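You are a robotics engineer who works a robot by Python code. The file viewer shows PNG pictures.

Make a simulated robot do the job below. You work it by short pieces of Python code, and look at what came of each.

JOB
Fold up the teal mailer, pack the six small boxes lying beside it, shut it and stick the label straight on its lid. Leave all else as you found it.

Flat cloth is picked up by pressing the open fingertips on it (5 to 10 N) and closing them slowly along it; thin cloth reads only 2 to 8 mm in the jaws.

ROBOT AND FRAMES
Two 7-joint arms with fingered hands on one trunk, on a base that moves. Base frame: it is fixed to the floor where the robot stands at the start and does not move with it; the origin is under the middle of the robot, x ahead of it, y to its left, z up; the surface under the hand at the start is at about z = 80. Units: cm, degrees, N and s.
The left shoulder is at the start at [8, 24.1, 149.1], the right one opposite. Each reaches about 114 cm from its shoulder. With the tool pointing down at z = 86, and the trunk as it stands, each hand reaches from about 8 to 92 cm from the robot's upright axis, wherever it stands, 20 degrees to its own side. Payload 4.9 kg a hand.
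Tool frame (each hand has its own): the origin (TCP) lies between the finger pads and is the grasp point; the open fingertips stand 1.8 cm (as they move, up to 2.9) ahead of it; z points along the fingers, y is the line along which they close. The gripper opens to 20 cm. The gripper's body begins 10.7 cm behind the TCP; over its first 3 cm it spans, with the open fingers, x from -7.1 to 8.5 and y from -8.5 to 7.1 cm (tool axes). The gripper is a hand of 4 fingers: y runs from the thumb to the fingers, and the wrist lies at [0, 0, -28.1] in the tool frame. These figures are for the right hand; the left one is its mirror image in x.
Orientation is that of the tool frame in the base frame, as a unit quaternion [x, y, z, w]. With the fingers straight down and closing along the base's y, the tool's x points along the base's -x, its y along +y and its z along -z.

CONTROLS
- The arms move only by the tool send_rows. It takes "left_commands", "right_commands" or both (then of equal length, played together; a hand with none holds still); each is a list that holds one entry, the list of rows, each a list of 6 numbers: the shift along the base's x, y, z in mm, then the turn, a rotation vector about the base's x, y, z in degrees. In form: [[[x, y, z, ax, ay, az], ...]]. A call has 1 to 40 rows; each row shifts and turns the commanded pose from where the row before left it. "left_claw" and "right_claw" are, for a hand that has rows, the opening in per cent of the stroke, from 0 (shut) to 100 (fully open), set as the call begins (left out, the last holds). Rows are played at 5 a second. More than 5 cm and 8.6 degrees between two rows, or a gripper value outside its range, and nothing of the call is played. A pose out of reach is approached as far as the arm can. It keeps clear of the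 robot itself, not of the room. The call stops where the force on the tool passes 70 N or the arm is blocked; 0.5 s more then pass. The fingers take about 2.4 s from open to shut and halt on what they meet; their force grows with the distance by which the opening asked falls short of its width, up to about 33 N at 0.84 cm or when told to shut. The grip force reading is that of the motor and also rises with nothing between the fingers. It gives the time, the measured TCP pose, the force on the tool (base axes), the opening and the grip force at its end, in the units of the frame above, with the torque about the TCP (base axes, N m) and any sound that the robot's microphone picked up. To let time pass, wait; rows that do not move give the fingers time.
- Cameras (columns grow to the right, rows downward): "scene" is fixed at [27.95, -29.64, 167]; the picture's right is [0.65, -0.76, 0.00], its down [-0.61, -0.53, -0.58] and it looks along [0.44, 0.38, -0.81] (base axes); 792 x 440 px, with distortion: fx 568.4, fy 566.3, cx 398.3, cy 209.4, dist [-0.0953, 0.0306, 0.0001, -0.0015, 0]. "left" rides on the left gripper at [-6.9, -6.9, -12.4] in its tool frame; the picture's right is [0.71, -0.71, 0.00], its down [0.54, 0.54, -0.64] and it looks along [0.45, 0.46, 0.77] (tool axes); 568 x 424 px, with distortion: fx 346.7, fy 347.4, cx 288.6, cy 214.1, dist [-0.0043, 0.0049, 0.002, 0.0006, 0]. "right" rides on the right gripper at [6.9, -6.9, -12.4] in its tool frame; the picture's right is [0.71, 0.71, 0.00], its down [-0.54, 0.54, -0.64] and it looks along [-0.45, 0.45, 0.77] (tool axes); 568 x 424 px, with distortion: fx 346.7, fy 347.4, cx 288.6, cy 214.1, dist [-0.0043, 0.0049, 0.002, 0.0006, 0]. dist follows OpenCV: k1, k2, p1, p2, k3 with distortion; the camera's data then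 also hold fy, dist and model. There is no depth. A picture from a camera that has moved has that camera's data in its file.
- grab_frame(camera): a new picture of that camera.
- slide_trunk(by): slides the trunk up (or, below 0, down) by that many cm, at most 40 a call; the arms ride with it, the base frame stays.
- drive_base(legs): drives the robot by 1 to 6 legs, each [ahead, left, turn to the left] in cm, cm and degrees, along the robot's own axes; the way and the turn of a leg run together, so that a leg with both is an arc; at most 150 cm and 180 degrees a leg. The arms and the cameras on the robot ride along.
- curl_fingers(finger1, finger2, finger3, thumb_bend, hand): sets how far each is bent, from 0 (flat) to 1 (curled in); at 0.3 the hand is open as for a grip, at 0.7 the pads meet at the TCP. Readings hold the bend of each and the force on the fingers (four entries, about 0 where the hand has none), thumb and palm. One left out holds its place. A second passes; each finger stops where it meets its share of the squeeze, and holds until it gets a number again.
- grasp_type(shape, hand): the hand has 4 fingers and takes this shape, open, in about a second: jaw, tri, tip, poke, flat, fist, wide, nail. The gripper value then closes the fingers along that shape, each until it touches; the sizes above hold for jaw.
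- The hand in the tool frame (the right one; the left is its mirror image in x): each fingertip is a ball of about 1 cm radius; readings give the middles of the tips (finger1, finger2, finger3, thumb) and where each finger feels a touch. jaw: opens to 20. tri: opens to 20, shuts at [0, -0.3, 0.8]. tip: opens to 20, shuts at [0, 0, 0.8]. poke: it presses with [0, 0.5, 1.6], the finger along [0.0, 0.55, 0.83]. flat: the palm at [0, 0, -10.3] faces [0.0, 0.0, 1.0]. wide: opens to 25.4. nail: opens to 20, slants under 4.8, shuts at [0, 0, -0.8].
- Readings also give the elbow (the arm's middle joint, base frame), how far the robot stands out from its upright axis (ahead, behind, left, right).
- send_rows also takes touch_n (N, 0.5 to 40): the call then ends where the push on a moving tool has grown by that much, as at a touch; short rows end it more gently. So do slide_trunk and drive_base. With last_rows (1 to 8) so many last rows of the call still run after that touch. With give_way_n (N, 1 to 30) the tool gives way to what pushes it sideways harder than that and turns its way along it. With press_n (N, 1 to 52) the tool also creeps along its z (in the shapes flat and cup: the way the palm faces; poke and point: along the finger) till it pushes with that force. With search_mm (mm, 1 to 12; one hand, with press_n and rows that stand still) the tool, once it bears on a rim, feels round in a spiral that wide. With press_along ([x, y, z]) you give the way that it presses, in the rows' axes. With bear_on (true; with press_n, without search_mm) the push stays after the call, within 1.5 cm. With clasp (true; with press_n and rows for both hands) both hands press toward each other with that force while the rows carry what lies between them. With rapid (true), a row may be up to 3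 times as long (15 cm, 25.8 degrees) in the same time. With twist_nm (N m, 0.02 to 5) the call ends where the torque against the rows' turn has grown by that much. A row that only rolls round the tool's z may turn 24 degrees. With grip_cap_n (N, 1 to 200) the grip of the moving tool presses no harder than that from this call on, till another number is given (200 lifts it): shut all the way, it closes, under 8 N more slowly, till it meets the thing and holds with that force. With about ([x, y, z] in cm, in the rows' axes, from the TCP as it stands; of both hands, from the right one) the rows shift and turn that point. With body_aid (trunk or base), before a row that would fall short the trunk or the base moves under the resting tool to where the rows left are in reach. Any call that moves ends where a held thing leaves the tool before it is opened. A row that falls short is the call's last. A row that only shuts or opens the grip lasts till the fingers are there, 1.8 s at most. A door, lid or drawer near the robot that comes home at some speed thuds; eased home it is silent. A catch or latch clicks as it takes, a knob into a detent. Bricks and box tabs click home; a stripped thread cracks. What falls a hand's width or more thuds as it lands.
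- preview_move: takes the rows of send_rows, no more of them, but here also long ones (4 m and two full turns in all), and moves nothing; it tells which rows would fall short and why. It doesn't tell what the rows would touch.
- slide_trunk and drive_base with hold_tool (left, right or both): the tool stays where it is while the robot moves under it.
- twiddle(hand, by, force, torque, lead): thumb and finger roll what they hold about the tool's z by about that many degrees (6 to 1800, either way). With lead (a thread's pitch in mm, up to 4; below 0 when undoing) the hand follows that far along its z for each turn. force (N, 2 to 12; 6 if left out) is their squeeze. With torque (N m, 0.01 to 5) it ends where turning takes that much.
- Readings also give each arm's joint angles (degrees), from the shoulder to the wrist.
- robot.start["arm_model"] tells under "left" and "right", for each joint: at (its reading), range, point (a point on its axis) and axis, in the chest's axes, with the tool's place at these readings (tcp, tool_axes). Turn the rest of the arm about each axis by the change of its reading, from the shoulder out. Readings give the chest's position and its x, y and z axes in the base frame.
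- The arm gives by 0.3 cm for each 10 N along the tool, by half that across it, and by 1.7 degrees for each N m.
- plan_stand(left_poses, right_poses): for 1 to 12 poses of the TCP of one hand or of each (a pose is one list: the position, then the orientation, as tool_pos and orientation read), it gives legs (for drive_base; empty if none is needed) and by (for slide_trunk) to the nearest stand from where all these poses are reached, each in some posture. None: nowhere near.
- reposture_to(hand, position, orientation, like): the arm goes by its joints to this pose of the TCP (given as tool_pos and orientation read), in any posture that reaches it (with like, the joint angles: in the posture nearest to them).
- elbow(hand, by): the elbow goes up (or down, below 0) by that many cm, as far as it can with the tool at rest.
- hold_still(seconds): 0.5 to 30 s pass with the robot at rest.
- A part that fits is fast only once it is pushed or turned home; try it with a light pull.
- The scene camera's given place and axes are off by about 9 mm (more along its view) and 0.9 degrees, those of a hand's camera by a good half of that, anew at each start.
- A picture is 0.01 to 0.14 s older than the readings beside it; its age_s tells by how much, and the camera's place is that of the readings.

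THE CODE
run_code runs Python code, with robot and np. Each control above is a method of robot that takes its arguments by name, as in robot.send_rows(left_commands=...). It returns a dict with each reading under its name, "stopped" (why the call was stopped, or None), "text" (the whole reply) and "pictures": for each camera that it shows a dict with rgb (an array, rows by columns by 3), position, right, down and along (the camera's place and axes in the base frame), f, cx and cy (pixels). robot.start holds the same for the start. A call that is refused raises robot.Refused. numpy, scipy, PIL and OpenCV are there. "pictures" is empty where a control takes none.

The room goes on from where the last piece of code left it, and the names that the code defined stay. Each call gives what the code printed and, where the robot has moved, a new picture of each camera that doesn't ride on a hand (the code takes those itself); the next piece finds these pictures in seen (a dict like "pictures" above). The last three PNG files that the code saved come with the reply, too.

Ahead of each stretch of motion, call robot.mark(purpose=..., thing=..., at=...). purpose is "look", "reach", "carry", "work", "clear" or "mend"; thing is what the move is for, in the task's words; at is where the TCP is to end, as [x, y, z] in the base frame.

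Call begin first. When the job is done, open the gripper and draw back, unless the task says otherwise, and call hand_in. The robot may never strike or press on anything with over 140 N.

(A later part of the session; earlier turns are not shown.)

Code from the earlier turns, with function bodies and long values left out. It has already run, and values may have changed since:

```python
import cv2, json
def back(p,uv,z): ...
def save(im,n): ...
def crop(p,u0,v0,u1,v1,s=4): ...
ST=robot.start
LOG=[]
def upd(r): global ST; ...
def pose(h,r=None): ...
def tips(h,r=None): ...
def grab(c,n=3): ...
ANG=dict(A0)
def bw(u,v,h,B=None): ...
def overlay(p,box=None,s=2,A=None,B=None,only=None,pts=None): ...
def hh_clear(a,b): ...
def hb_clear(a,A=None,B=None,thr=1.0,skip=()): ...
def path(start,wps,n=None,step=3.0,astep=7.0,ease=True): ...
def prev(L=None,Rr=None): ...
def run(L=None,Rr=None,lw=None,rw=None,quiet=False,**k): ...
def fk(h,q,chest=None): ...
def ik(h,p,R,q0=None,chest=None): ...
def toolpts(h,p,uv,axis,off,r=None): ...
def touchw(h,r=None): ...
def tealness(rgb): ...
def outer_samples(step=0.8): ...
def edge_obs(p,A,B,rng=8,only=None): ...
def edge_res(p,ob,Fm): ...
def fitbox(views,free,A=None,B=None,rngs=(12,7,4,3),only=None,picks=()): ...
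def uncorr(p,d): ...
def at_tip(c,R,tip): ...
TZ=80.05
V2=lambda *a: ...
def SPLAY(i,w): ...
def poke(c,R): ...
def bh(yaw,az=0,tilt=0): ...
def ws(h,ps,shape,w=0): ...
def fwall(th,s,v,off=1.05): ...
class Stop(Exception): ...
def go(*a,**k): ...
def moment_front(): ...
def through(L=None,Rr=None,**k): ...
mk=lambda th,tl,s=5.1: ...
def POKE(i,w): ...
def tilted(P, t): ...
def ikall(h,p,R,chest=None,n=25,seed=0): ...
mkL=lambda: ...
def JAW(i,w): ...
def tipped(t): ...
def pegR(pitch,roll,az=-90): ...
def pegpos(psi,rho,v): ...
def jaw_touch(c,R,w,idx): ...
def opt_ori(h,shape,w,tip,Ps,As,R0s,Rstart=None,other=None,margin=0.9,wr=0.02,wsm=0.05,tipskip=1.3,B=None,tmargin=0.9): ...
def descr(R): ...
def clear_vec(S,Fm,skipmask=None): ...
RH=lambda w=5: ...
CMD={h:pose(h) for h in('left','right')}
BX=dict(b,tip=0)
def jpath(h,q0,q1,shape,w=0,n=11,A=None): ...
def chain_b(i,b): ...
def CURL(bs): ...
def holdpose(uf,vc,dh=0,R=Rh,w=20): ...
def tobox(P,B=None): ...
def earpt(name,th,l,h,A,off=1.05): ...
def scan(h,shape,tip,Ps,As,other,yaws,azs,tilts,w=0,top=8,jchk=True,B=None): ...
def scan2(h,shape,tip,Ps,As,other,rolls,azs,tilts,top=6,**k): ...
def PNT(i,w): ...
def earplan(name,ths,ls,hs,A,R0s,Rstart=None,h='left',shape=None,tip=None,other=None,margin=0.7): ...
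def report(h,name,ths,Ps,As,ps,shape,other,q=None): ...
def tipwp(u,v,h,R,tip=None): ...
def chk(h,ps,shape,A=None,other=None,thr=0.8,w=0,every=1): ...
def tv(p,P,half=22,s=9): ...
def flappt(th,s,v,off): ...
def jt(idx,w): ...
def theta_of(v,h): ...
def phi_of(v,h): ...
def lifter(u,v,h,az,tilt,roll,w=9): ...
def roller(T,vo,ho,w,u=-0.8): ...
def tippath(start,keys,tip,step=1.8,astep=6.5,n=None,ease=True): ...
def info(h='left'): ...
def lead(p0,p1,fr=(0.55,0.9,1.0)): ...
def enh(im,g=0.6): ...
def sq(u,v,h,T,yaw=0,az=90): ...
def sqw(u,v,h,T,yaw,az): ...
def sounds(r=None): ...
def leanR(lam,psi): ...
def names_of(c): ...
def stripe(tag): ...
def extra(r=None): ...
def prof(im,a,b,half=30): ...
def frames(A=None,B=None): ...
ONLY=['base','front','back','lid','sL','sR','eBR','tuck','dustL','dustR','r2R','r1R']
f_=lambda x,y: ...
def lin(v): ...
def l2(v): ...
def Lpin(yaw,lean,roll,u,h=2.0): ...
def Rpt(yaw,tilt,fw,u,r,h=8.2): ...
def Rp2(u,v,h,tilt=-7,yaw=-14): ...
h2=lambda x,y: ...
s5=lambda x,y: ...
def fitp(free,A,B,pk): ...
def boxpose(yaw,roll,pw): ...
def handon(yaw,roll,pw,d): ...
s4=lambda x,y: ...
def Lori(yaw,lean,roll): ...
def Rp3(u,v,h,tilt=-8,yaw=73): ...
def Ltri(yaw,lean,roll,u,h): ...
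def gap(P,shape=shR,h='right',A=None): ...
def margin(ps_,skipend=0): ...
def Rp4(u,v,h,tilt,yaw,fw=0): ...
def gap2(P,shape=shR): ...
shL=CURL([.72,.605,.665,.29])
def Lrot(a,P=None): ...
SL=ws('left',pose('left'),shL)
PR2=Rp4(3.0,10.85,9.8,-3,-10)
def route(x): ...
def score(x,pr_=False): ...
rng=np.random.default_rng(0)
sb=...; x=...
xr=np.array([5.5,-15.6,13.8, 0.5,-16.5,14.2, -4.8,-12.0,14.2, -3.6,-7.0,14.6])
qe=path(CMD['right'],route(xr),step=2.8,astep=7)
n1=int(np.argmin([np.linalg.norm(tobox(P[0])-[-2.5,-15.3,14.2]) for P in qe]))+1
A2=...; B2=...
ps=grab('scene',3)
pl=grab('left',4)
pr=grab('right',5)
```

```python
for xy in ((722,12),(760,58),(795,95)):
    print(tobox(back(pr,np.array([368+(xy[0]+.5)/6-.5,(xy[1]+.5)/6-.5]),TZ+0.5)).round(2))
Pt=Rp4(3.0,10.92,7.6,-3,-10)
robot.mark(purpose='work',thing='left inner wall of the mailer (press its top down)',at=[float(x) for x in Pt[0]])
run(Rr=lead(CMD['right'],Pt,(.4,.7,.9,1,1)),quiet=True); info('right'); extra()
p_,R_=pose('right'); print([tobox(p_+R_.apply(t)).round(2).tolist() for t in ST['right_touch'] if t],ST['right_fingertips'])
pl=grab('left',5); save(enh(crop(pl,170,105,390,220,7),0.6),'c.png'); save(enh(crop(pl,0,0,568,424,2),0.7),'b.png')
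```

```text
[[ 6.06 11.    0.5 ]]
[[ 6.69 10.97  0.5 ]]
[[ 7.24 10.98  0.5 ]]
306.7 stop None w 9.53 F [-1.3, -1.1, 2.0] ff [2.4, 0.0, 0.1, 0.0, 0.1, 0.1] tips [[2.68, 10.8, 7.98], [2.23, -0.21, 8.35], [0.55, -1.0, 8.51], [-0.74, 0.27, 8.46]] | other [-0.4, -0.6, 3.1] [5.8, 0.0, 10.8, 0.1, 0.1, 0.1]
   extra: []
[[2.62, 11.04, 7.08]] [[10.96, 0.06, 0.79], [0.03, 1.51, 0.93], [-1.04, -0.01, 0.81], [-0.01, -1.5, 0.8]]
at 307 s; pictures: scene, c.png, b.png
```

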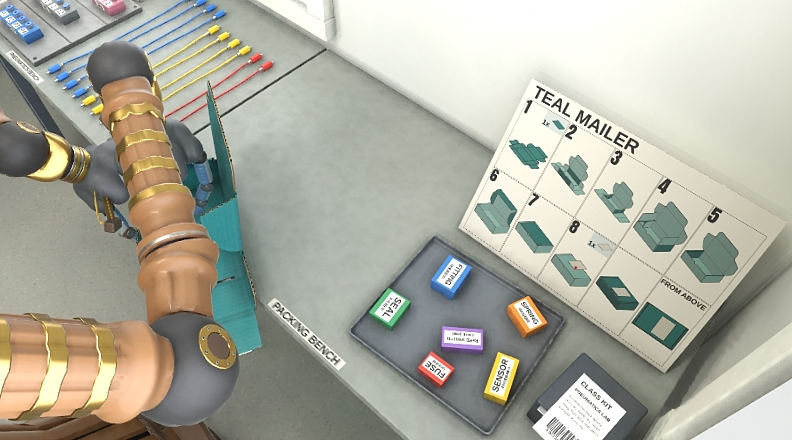

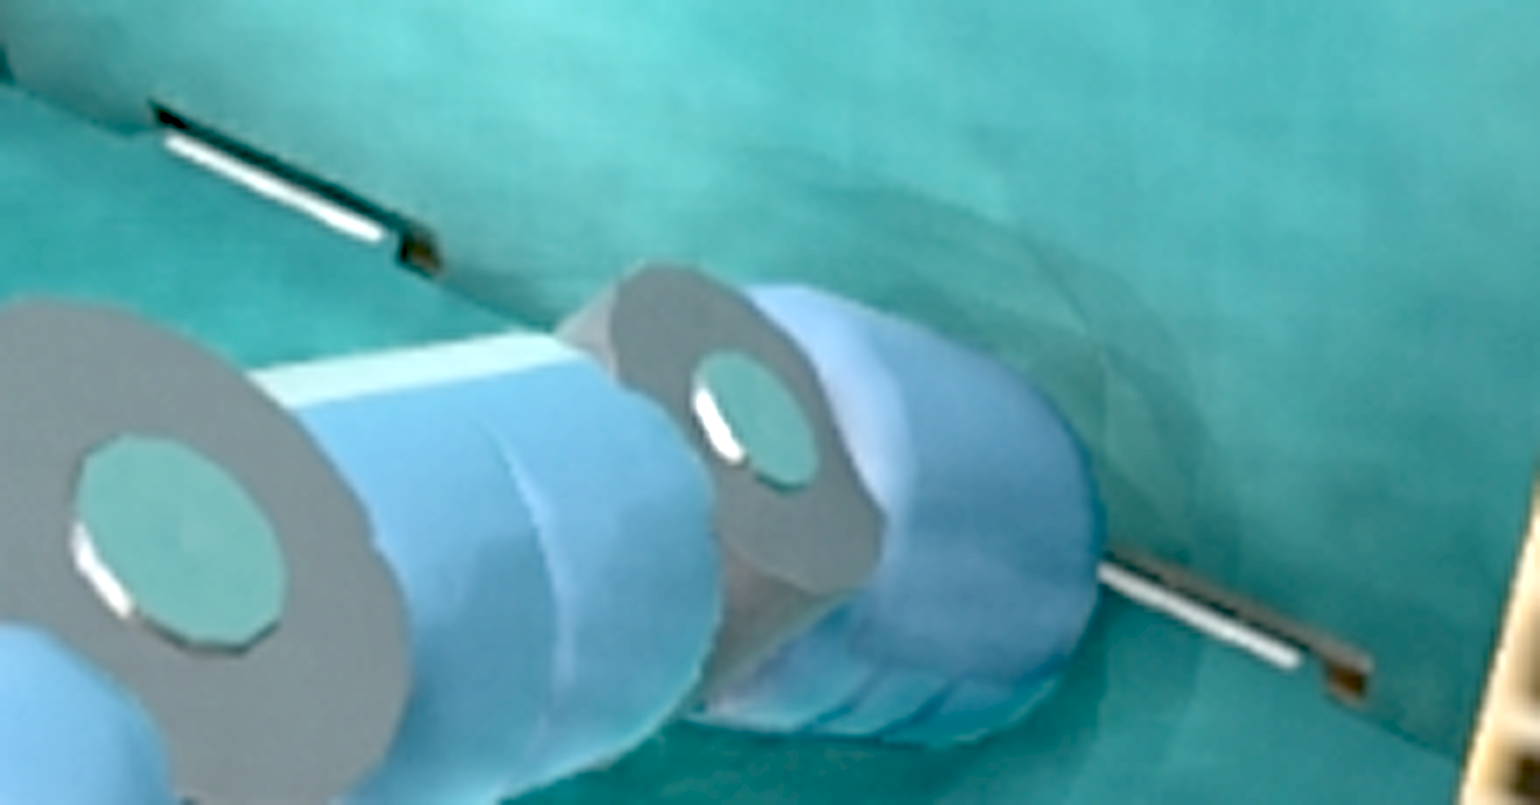

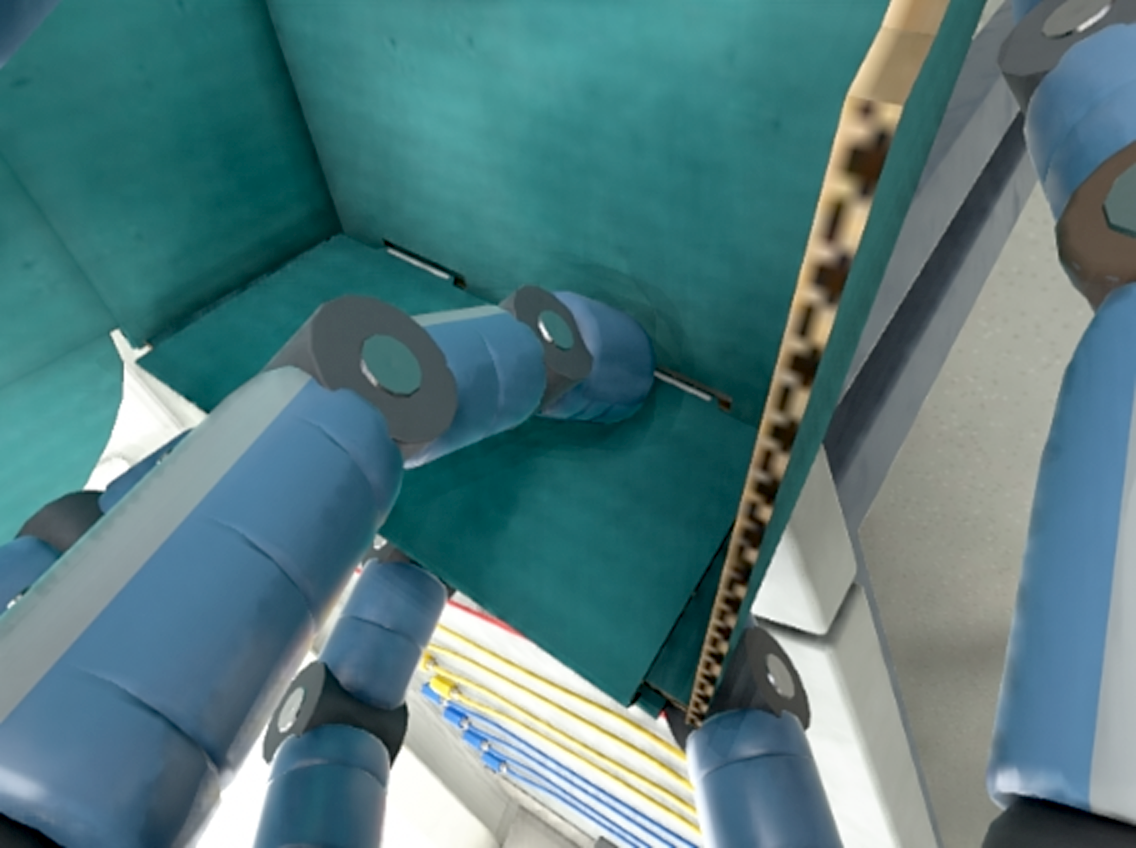

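```python
def tabview(tag):
    p=grab('left',5); im=enh(crop(p,170,105,390,220,6),0.6).copy(); cv2.putText(im,tag,(900,40),0,1.2,(255,255,255),2); return im
tv=[tabview('touch')]
Pt=Rp4(3.1,10.15,5.9,-6.5,-10)
run(Rr=lead(CMD['right'],Pt,(.3,.6,.85,1,1)),quiet=True); info('right'); extra(); sounds()
p_,R_=pose('right'); print([tobox(p_+R_.apply(t)).round(2).tolist() for t in ST['right_touch'] if t],ST['right_fingertips'][0])
tv.append(tabview('20N')); save(np.vstack(tv[-2:]),'c.png'); pl=grab('left',3); save(enh(crop(pl,0,0,568,424,2),0.7),'b.png')
```

```text
307.8 stop stopped in row 4 (left hand): the held thing left the tool; the commanded pose is now the measured one w 9.67 F [-0.6, -0.2, 2.7] ff [3.0, 0.0, 0.1, 0.0, 0.0, 0.1] tips [[2.97, 10.92, 7.79], [2.54, -0.3, 8.17], [0.86, -1.09, 8.32], [-0.44, 0.18, 8.28]] | other [-0.3, -0.5, 4.2] [6.4, 0.1, 11.2, 0.0, 0.1, 0.1]
   extra: [('stopped in row 4 (left hand)', 'the held thing left the tool; the commanded pose is now the measured one')]
[[2.9, 11.15, 7.18]] [11.16, 0.03, 0.83]
at 308 s; pictures: scene, c.png, b.png
```

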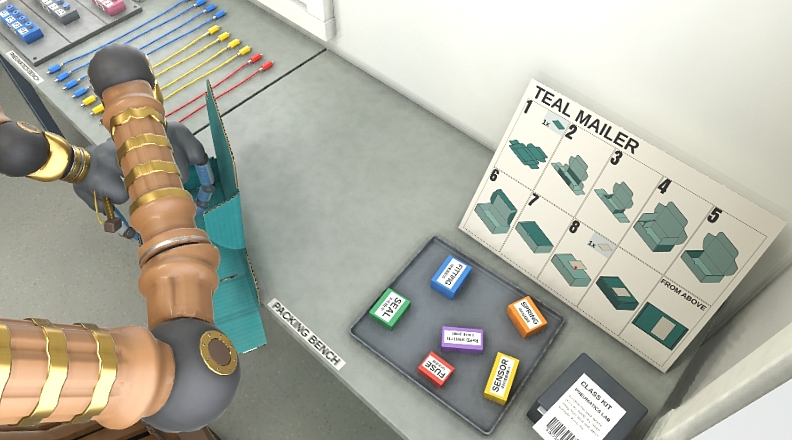

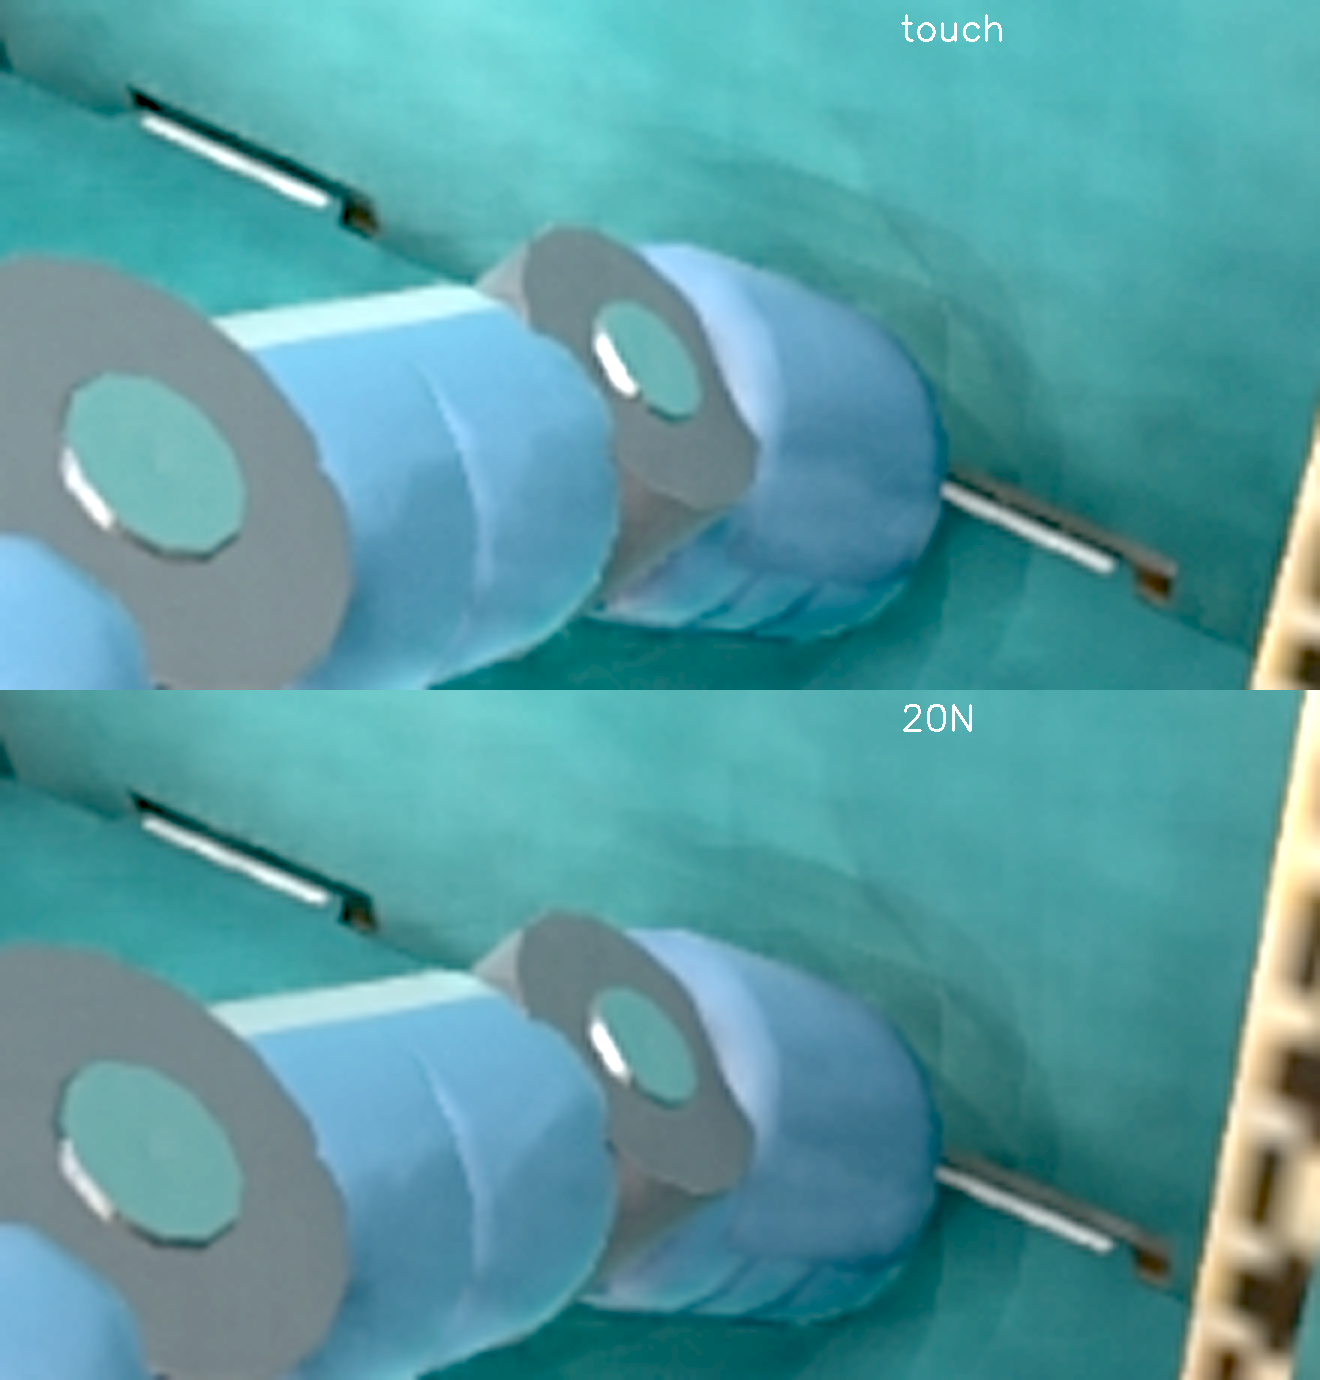

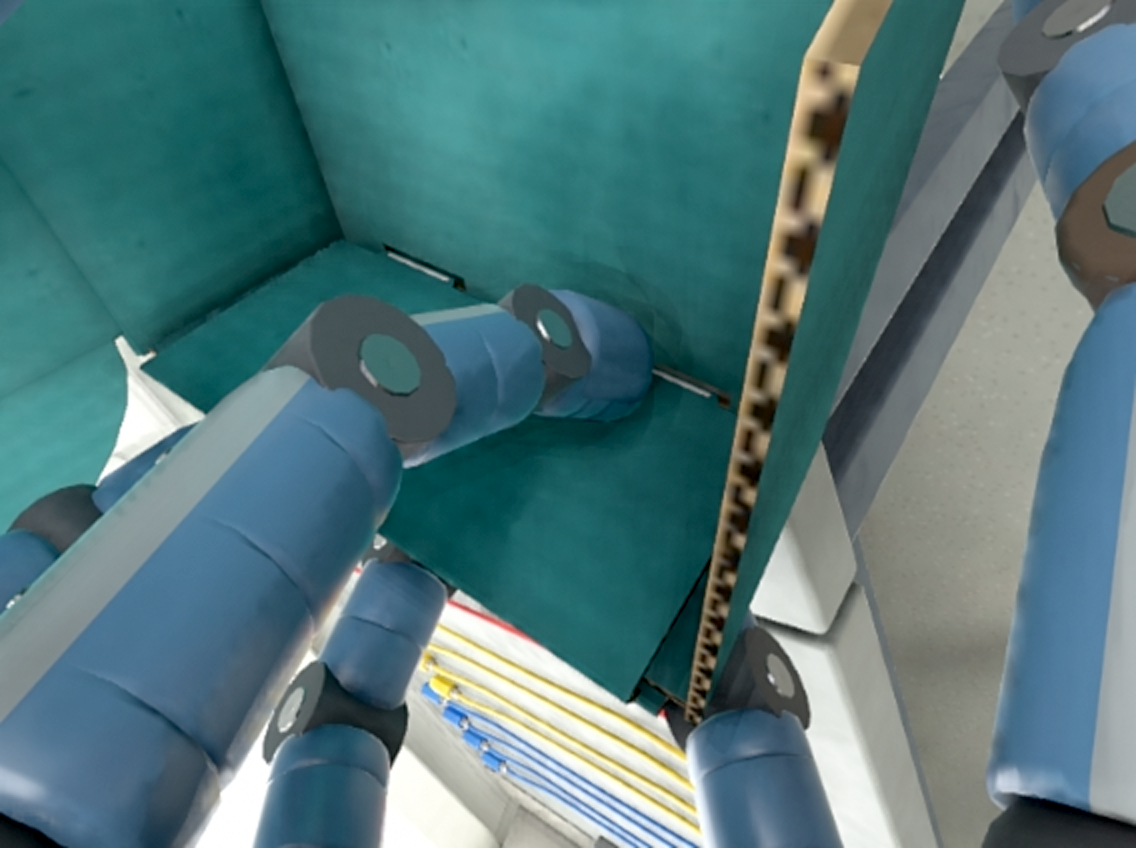

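```python
CMD['left']=pose('left'); n0=len(LOG)
Pt=Rp4(3.1,10.05,5.5,-7,-10)
through(Rr=lead(CMD['right'],Pt,(.35,.7,1,1))); info('right')
for r in LOG[n0:]: extra(r)
p_,R_=pose('right'); print([tobox(p_+R_.apply(t)).round(2).tolist() for t in ST['right_touch'] if t],ST['right_fingertips'][0])
tv.append(tabview('25N')); save(np.vstack(tv[-2:]),'c.png'); pl=grab('left',3); save(enh(crop(pl,0,0,568,424,2),0.7),'b.png')
```

```text
t 309.7 stopped: None
right pos [47.54 34.6  88.25] z [-0.03 -0.06 -1.  ] y [ 0.81 -0.59  0.02] F [-2.2, 0.7, 18.5] w 11.18 fingers ff [20.8, 0.0, 0.0, 0.0, 0.0, 0.1]
   q [28.4, 34.2, -88.0, 101.5, 34.6, -104.4, 102.2] elb [29.32, -0.53, 112.0] tips [[54.74, 44.95, 87.36], [48.75, 33.68, 87.34], [46.9, 33.72, 87.51], [46.3, 35.42, 87.43]]
  + left_touch [[0.29, -0.69, 1.11], [-0.41, 2.81, 0.45], [1.52, -0.25, 1.74], None]
  + right_touch [[13.31, -0.21, 0.67], None, None, None]
  + right joints allow a turn about the tool's z of [90.0, -300.0]
309.7 stop None w 11.18 F [-2.2, 0.7, 18.5] ff [20.8, 0.0, 0.0, 0.0, 0.0, 0.1] tips [[2.86, 12.32, 7.31], [2.61, -0.44, 7.29], [0.94, -1.24, 7.46], [-0.37, 0.01, 7.38]] | other [2.8, -0.2, 4.0] [7.2, 2.3, 17.5, 0.0, 0.0, 0.0]
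   extra: [('stopped in row 3 (left hand)', 'the held thing left the tool; the commanded pose is now the measured one')]
   extra: []
[[3.05, 12.93, 6.65]] [12.64, -0.29, 0.05]
at 310 s; pictures: scene, c.png, b.png
```

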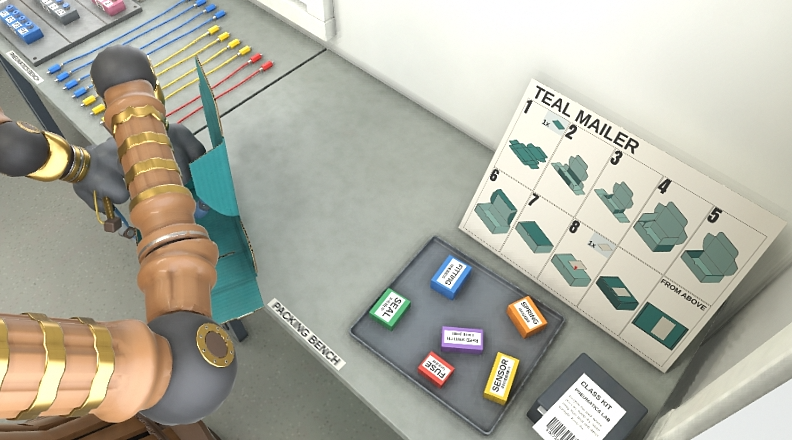

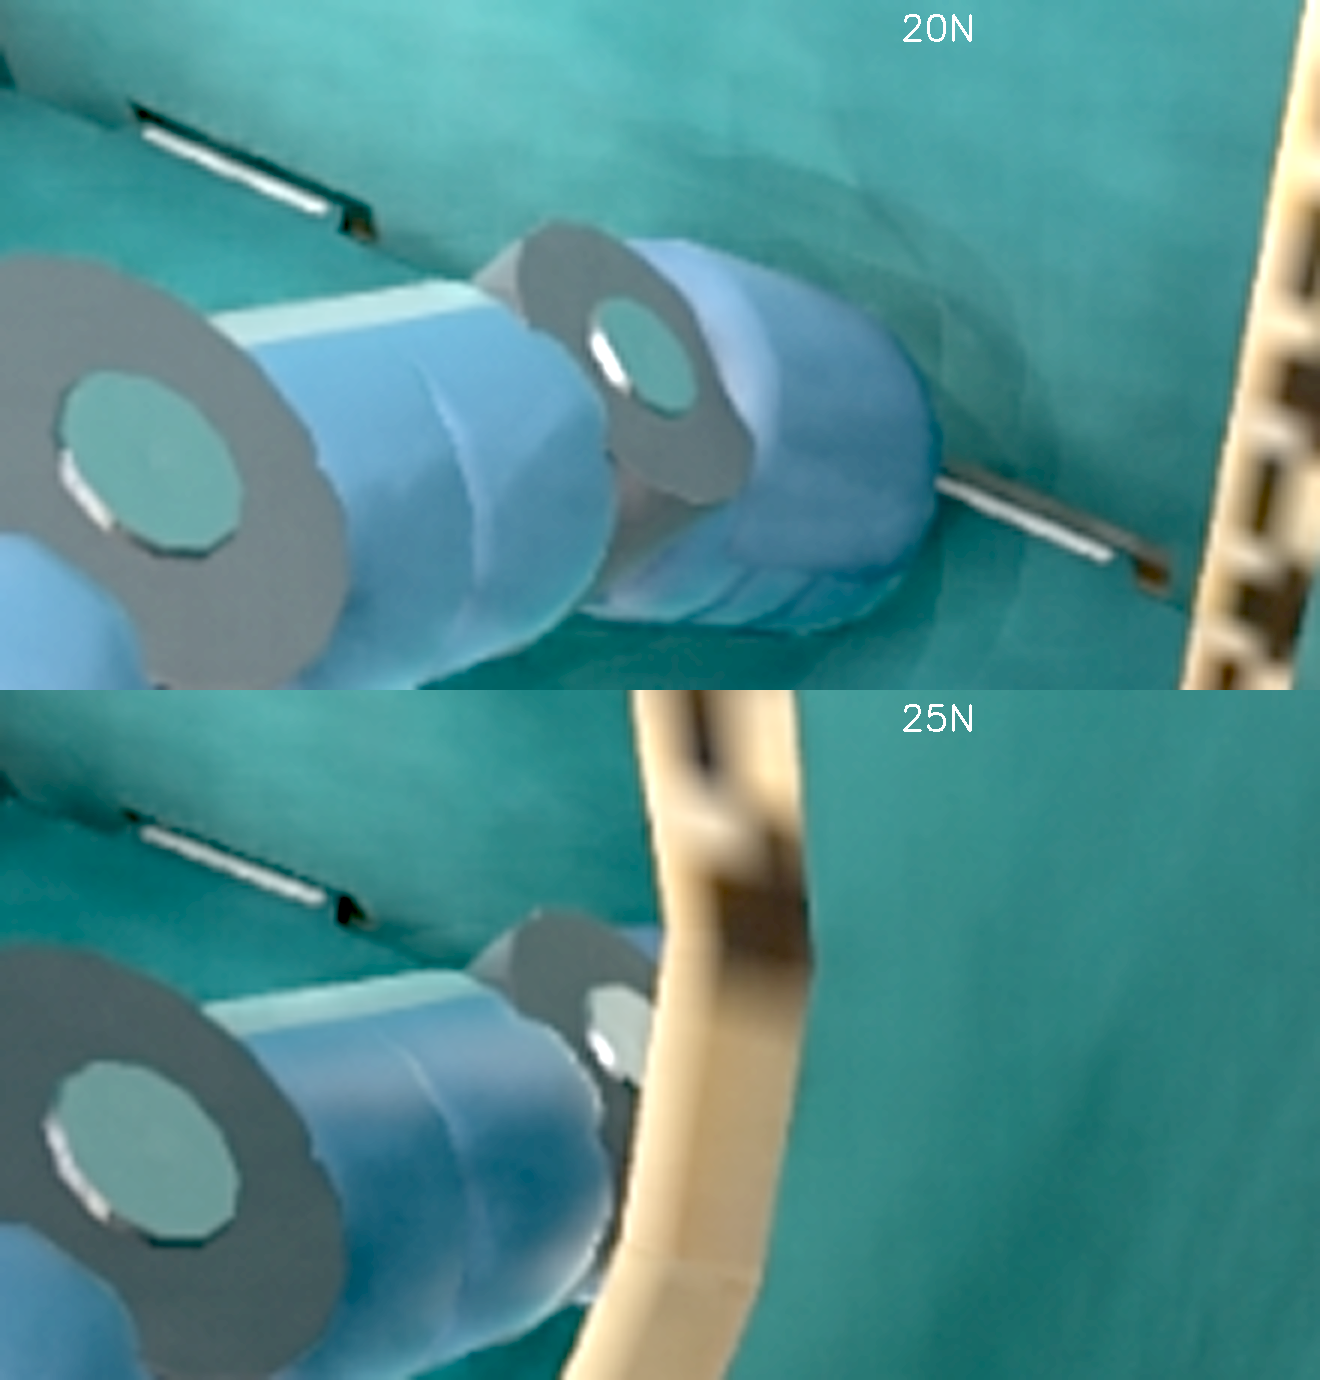

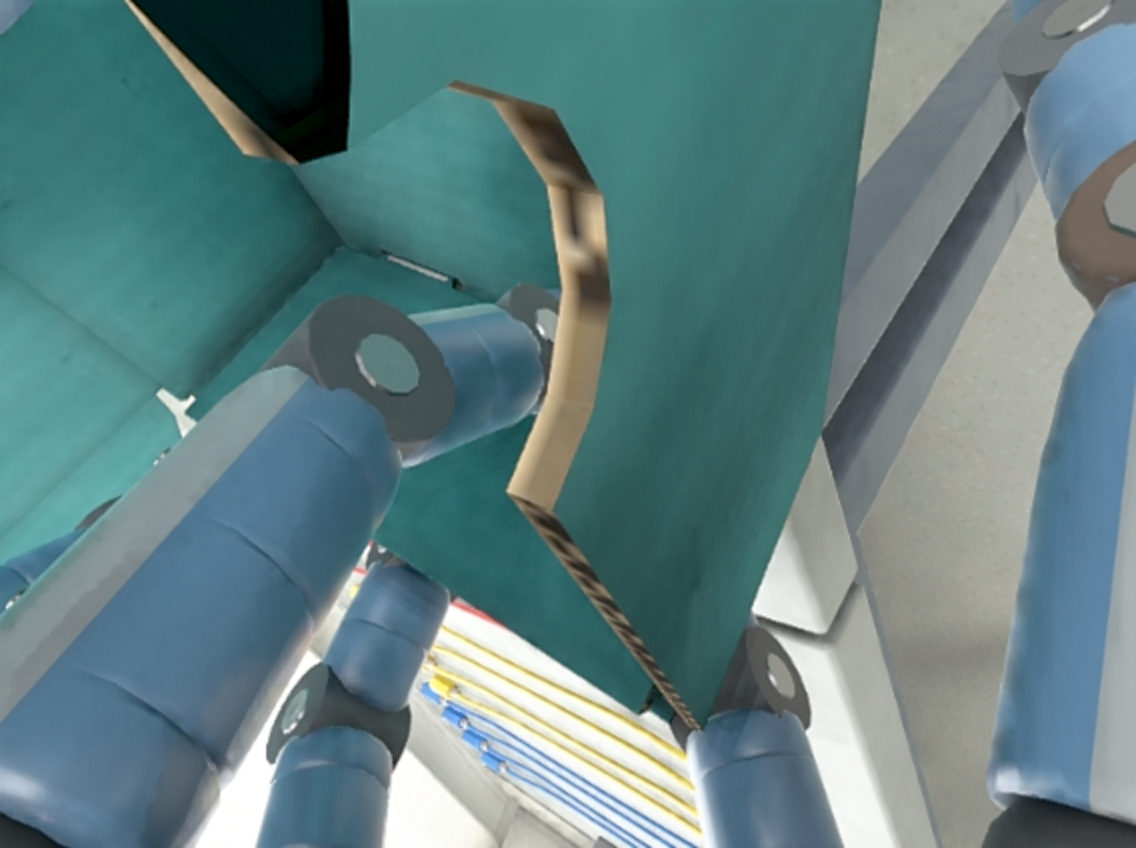

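```python
ps=grab('scene',4); pl=grab('left',8); pr=grab('right',4)
save(enh(crop(pl,60,110,250,230,8),0.6),'a.png'); save(enh(crop(pr,0,0,568,424,2),0.7),'c.png'); save(enh(crop(pl,290,320,380,380,14),0.6),'b.png')
pk=[(pl,'base',(5.65,10.57,.12),h2(383,251)),(pl,'base',(2.45,10.57,.12),h2(465,288)),(pl,'front',(-13.8,11.25,0),h2(698,728)),(pl,'back',(13.95,10.6,0),h2(158,392)),(pl,'base',(7.26,10.7,.12),h2(343,245))]
A2,B2=fitbox([ps,pl,pr],['x','y','yaw','roll','pitch','back','front','lid','sR'],A=dict(ANG),B=dict(BX,roll=12,pitch=.1),only=['base','back','lid','sL','sR','eBR','tuck','dustL','dustR','r2R','r1R'],rngs=(12,7,4,3),picks=pk)
```

```text
{'x': (47.61, 0.03), 'y': (35.08, 0.03), 'yaw': (-23.38, 0.11), 'roll': (10.67, 0.26), 'pitch': (-0.07, 0.09), 'back': (84.69, 1.02), 'front': (85.39, 0.31), 'lid': (14.92, 2.11), 'sR': (8.09, 0.7)} [30, 4, 3] med 0.32
at 310 s; pictures: a.png, c.png, b.png
```

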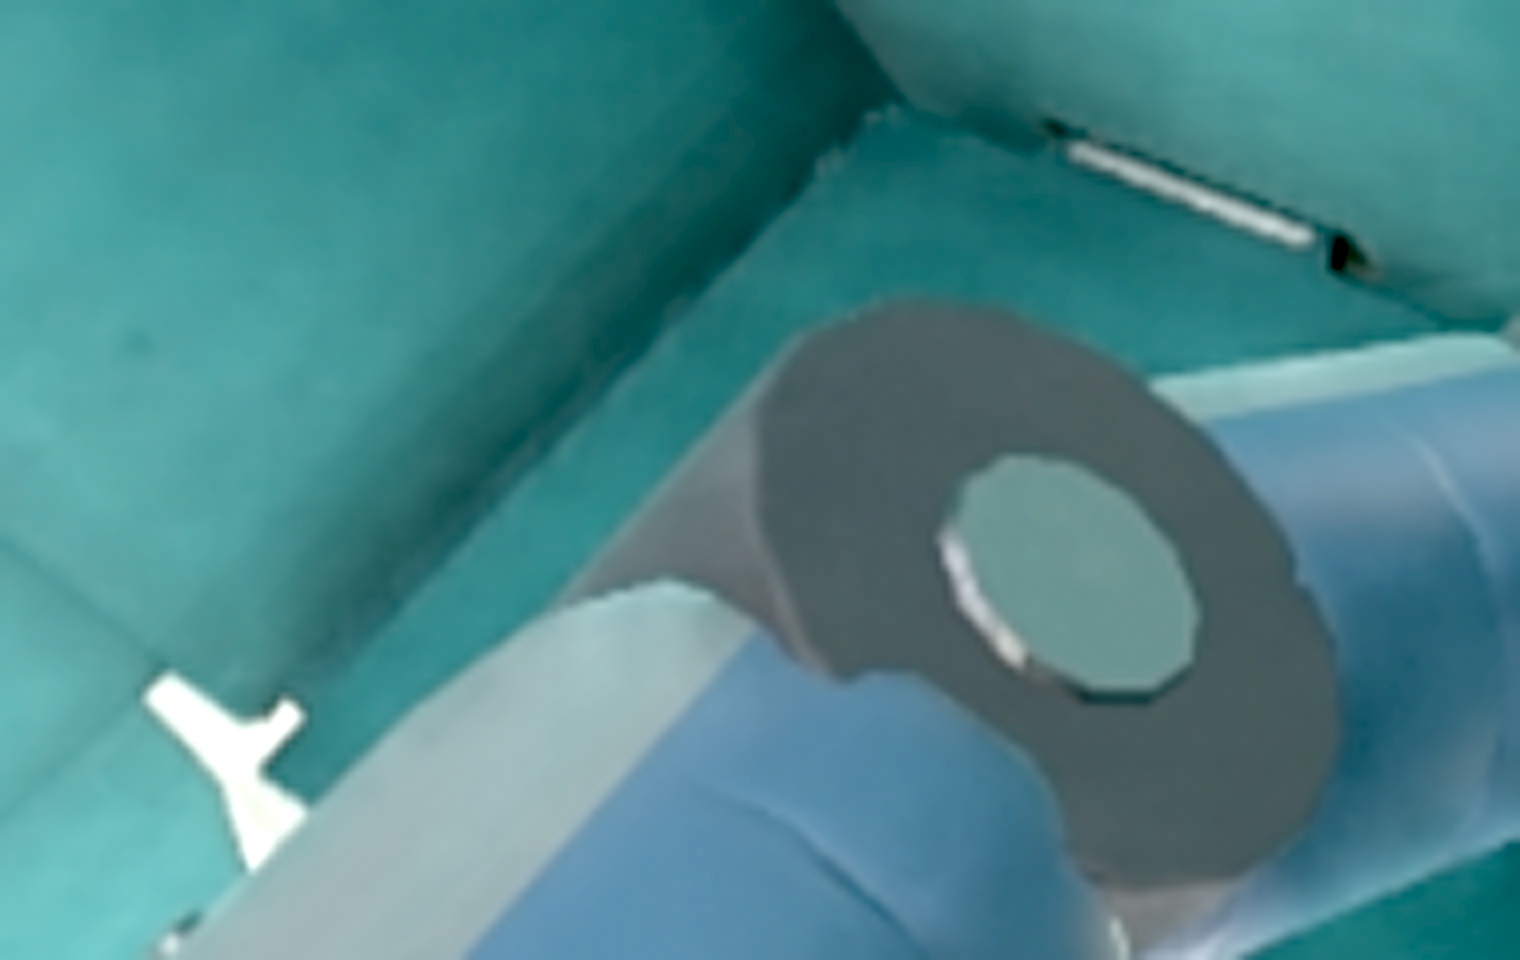

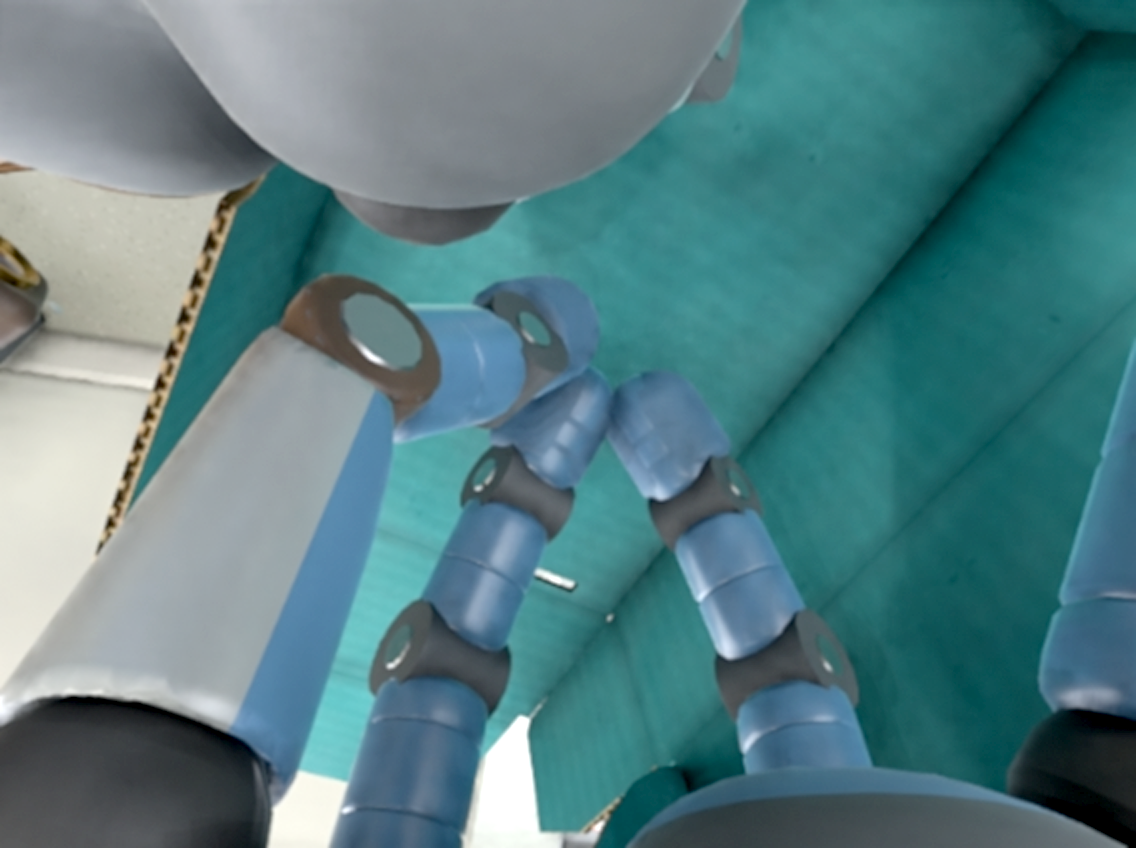

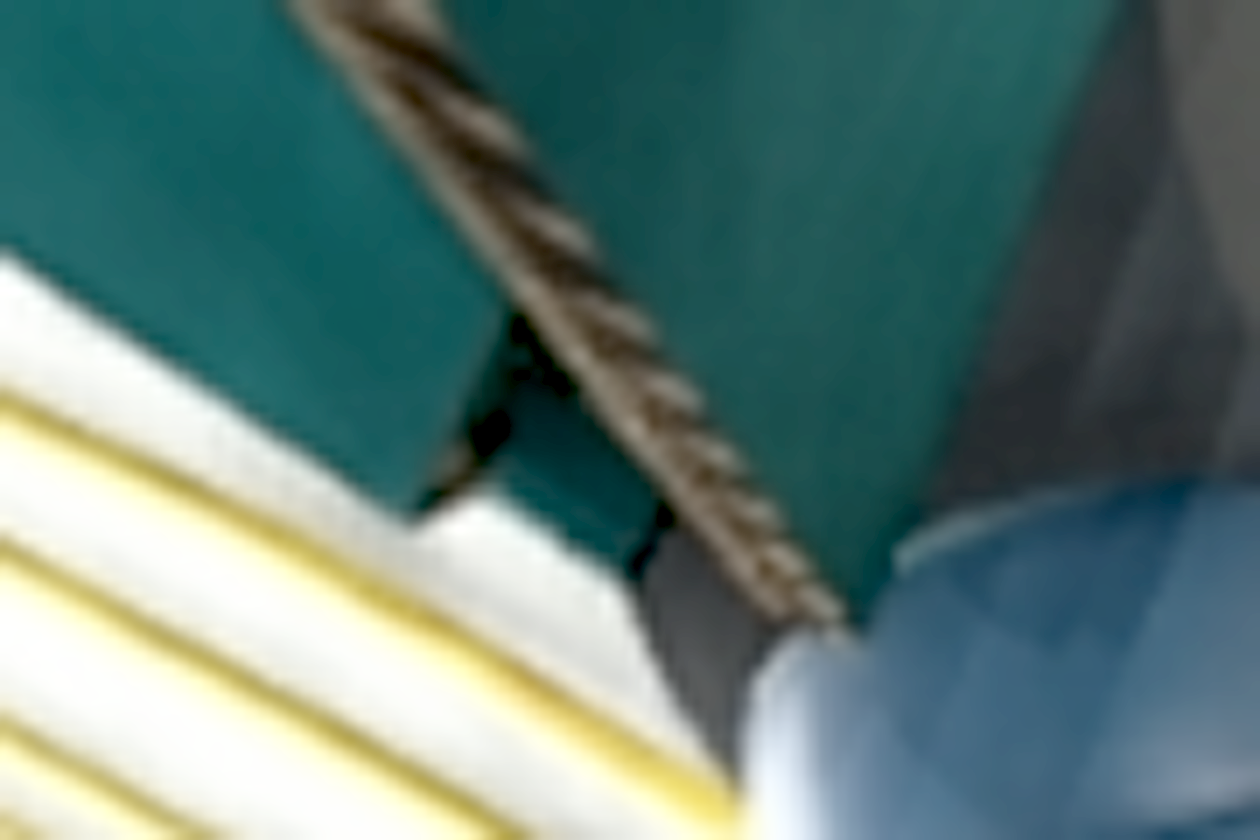

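```python
import inspect
import dis
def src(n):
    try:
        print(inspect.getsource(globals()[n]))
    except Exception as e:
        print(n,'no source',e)
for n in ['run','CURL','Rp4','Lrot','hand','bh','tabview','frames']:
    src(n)
ps=grab('scene'); pl=grab('left'); pr=grab('right')
save(ps['rgb'],'s.png'); save(pl['rgb'],'l.png'); save(pr['rgb'],'r.png')
info('left'); info('right')
```

```text
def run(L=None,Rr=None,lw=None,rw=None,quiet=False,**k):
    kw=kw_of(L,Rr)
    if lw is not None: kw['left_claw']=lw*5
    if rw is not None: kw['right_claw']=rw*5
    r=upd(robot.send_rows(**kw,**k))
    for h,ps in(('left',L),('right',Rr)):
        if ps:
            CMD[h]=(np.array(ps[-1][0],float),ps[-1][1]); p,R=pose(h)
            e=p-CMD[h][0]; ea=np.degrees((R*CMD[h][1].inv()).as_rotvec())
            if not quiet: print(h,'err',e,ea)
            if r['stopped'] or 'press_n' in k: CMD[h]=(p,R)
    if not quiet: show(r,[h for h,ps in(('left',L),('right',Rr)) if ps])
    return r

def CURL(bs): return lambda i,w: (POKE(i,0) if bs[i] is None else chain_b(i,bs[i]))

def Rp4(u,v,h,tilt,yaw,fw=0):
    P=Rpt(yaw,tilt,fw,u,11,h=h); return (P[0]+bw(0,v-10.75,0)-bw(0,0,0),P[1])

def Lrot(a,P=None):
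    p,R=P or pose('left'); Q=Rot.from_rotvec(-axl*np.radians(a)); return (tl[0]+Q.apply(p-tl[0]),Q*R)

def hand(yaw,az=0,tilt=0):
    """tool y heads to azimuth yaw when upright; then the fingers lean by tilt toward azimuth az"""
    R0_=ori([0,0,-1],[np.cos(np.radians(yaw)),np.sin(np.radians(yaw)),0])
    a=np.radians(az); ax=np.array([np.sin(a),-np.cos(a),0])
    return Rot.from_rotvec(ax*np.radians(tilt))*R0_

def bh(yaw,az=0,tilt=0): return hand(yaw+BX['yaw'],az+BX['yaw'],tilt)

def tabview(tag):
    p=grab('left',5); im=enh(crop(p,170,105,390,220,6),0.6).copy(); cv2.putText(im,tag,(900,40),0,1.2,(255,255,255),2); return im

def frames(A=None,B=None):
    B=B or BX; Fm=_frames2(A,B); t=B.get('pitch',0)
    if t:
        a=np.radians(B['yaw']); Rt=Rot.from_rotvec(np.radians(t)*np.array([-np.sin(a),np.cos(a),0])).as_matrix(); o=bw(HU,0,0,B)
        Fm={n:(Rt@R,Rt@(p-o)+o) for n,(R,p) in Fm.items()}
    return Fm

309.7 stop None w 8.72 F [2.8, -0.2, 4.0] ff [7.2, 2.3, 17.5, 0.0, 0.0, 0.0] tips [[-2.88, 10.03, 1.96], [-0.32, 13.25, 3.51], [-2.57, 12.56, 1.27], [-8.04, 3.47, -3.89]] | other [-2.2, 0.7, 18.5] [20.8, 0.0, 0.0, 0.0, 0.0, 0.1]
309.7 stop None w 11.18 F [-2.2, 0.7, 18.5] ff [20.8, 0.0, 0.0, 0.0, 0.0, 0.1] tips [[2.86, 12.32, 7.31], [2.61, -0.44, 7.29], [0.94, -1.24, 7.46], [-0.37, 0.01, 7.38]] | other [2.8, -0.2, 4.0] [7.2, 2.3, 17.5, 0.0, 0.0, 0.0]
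at 310 s; pictures: s.png, l.png, r.png
```

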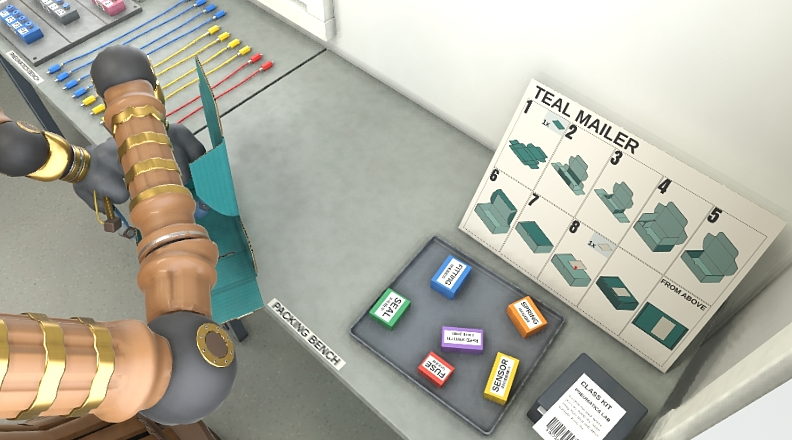

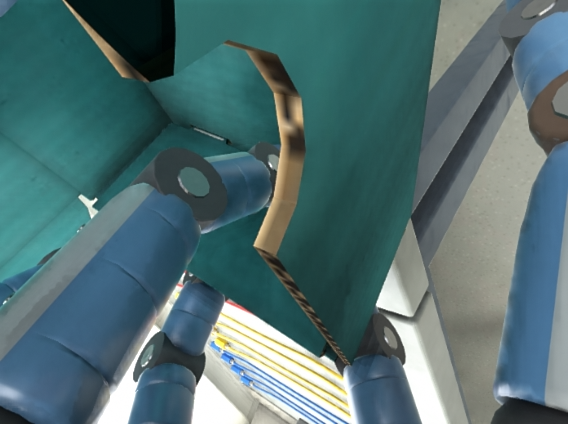

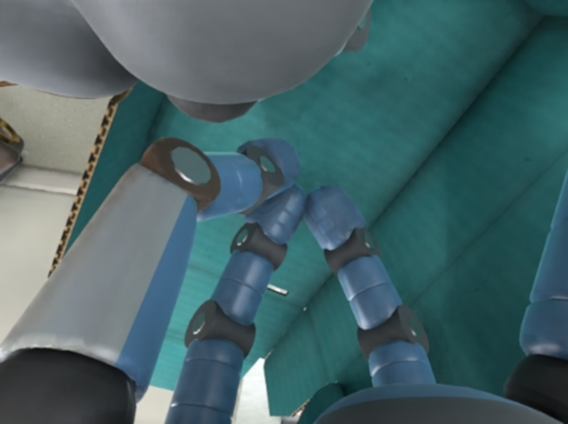

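```python
p=grab('left',9)
save(enh(crop(p,160,100,260,165,12),0.6),'a.png')
pr=grab('right',9)
save(enh(crop(pr,220,250,340,340,9),0.7),'b.png')
ps=grab('scene',9)
save(enh(crop(ps,190,180,290,330,6),0.8),'c.png')
print(type(LOG), len(LOG))
try:
    print(type(LOG[-1]), LOG[-1].keys() if hasattr(LOG[-1],'keys') else LOG[-1])
    print(LOG[-1]['text'])
except Exception as e: print(e)
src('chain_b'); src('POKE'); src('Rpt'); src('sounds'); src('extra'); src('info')
for b in [0,0.05,0.1,0.15,0.2,0.3,0.4,0.5,0.6,0.7,0.8,0.9,1.0]:
    try: print(b, np.round(chain_b(0,b),2).tolist())
    except Exception as e: print(b,e)
```

```text
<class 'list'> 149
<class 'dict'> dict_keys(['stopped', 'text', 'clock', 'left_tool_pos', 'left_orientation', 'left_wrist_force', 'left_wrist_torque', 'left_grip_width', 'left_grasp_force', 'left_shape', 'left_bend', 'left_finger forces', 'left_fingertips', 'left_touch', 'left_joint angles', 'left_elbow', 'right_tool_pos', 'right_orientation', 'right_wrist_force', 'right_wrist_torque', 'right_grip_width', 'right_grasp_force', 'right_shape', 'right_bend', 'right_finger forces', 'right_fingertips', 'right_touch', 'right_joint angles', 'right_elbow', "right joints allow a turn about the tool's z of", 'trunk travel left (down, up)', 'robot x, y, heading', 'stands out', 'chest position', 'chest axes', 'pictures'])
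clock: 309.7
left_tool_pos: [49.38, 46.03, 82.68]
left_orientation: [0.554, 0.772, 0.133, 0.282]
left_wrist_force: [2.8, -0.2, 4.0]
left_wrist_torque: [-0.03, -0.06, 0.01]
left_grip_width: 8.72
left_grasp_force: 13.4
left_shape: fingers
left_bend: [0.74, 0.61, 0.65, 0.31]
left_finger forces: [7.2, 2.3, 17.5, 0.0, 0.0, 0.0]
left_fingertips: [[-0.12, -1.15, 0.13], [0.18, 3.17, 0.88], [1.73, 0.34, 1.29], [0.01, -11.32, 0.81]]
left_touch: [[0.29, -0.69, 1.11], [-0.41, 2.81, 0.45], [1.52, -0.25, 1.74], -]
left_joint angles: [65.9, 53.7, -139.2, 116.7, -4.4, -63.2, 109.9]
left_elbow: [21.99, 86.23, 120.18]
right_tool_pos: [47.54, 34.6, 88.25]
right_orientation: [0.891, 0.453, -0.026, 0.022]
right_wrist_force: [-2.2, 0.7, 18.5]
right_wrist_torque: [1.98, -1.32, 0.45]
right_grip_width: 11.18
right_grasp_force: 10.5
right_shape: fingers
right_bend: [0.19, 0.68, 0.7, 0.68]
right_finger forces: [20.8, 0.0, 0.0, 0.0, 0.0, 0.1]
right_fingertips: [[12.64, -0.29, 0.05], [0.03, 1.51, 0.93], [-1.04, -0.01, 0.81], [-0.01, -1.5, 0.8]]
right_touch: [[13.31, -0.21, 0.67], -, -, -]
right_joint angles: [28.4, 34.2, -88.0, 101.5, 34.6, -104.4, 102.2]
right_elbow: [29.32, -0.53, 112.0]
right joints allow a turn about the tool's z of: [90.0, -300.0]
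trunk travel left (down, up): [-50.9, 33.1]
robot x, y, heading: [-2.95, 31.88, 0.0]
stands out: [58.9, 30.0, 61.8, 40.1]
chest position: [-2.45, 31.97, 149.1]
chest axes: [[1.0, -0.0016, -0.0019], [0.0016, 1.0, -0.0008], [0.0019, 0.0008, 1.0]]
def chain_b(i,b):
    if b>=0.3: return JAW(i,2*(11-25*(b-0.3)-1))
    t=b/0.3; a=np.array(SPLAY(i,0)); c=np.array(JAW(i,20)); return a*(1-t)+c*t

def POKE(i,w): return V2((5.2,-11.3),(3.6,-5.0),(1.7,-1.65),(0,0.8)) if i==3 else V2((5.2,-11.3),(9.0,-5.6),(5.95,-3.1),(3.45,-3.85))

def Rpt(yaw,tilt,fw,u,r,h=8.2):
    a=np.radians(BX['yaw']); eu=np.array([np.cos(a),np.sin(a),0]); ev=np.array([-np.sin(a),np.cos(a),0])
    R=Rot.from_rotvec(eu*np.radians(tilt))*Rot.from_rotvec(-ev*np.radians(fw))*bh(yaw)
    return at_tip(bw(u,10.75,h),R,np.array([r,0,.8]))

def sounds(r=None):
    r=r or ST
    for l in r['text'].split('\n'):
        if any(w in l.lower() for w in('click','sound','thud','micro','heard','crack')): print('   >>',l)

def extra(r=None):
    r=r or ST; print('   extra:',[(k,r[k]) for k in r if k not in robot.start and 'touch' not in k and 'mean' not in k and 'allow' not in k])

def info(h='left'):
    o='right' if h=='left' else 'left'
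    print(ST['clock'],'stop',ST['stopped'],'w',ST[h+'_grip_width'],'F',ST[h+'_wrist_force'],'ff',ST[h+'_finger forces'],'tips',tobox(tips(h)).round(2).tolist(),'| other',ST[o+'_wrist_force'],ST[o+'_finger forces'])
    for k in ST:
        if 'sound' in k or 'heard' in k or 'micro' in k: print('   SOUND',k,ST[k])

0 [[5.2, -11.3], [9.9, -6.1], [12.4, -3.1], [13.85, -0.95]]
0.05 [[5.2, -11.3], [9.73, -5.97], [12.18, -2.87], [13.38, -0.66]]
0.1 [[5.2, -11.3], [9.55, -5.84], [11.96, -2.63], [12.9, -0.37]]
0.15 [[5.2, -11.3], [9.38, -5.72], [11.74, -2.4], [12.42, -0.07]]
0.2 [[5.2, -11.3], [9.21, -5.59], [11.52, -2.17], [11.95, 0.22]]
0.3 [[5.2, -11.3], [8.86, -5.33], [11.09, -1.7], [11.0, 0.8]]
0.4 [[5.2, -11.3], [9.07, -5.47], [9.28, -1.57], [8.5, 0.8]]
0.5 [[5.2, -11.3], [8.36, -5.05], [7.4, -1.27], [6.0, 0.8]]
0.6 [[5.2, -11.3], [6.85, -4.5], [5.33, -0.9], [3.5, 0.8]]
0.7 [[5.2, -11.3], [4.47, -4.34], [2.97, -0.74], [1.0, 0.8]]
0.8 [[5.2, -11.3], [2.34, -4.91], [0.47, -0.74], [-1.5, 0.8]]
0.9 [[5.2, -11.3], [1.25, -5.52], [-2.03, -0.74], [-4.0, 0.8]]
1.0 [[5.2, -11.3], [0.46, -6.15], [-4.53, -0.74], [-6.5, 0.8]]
at 310 s; pictures: a.png, b.png, c.png
```

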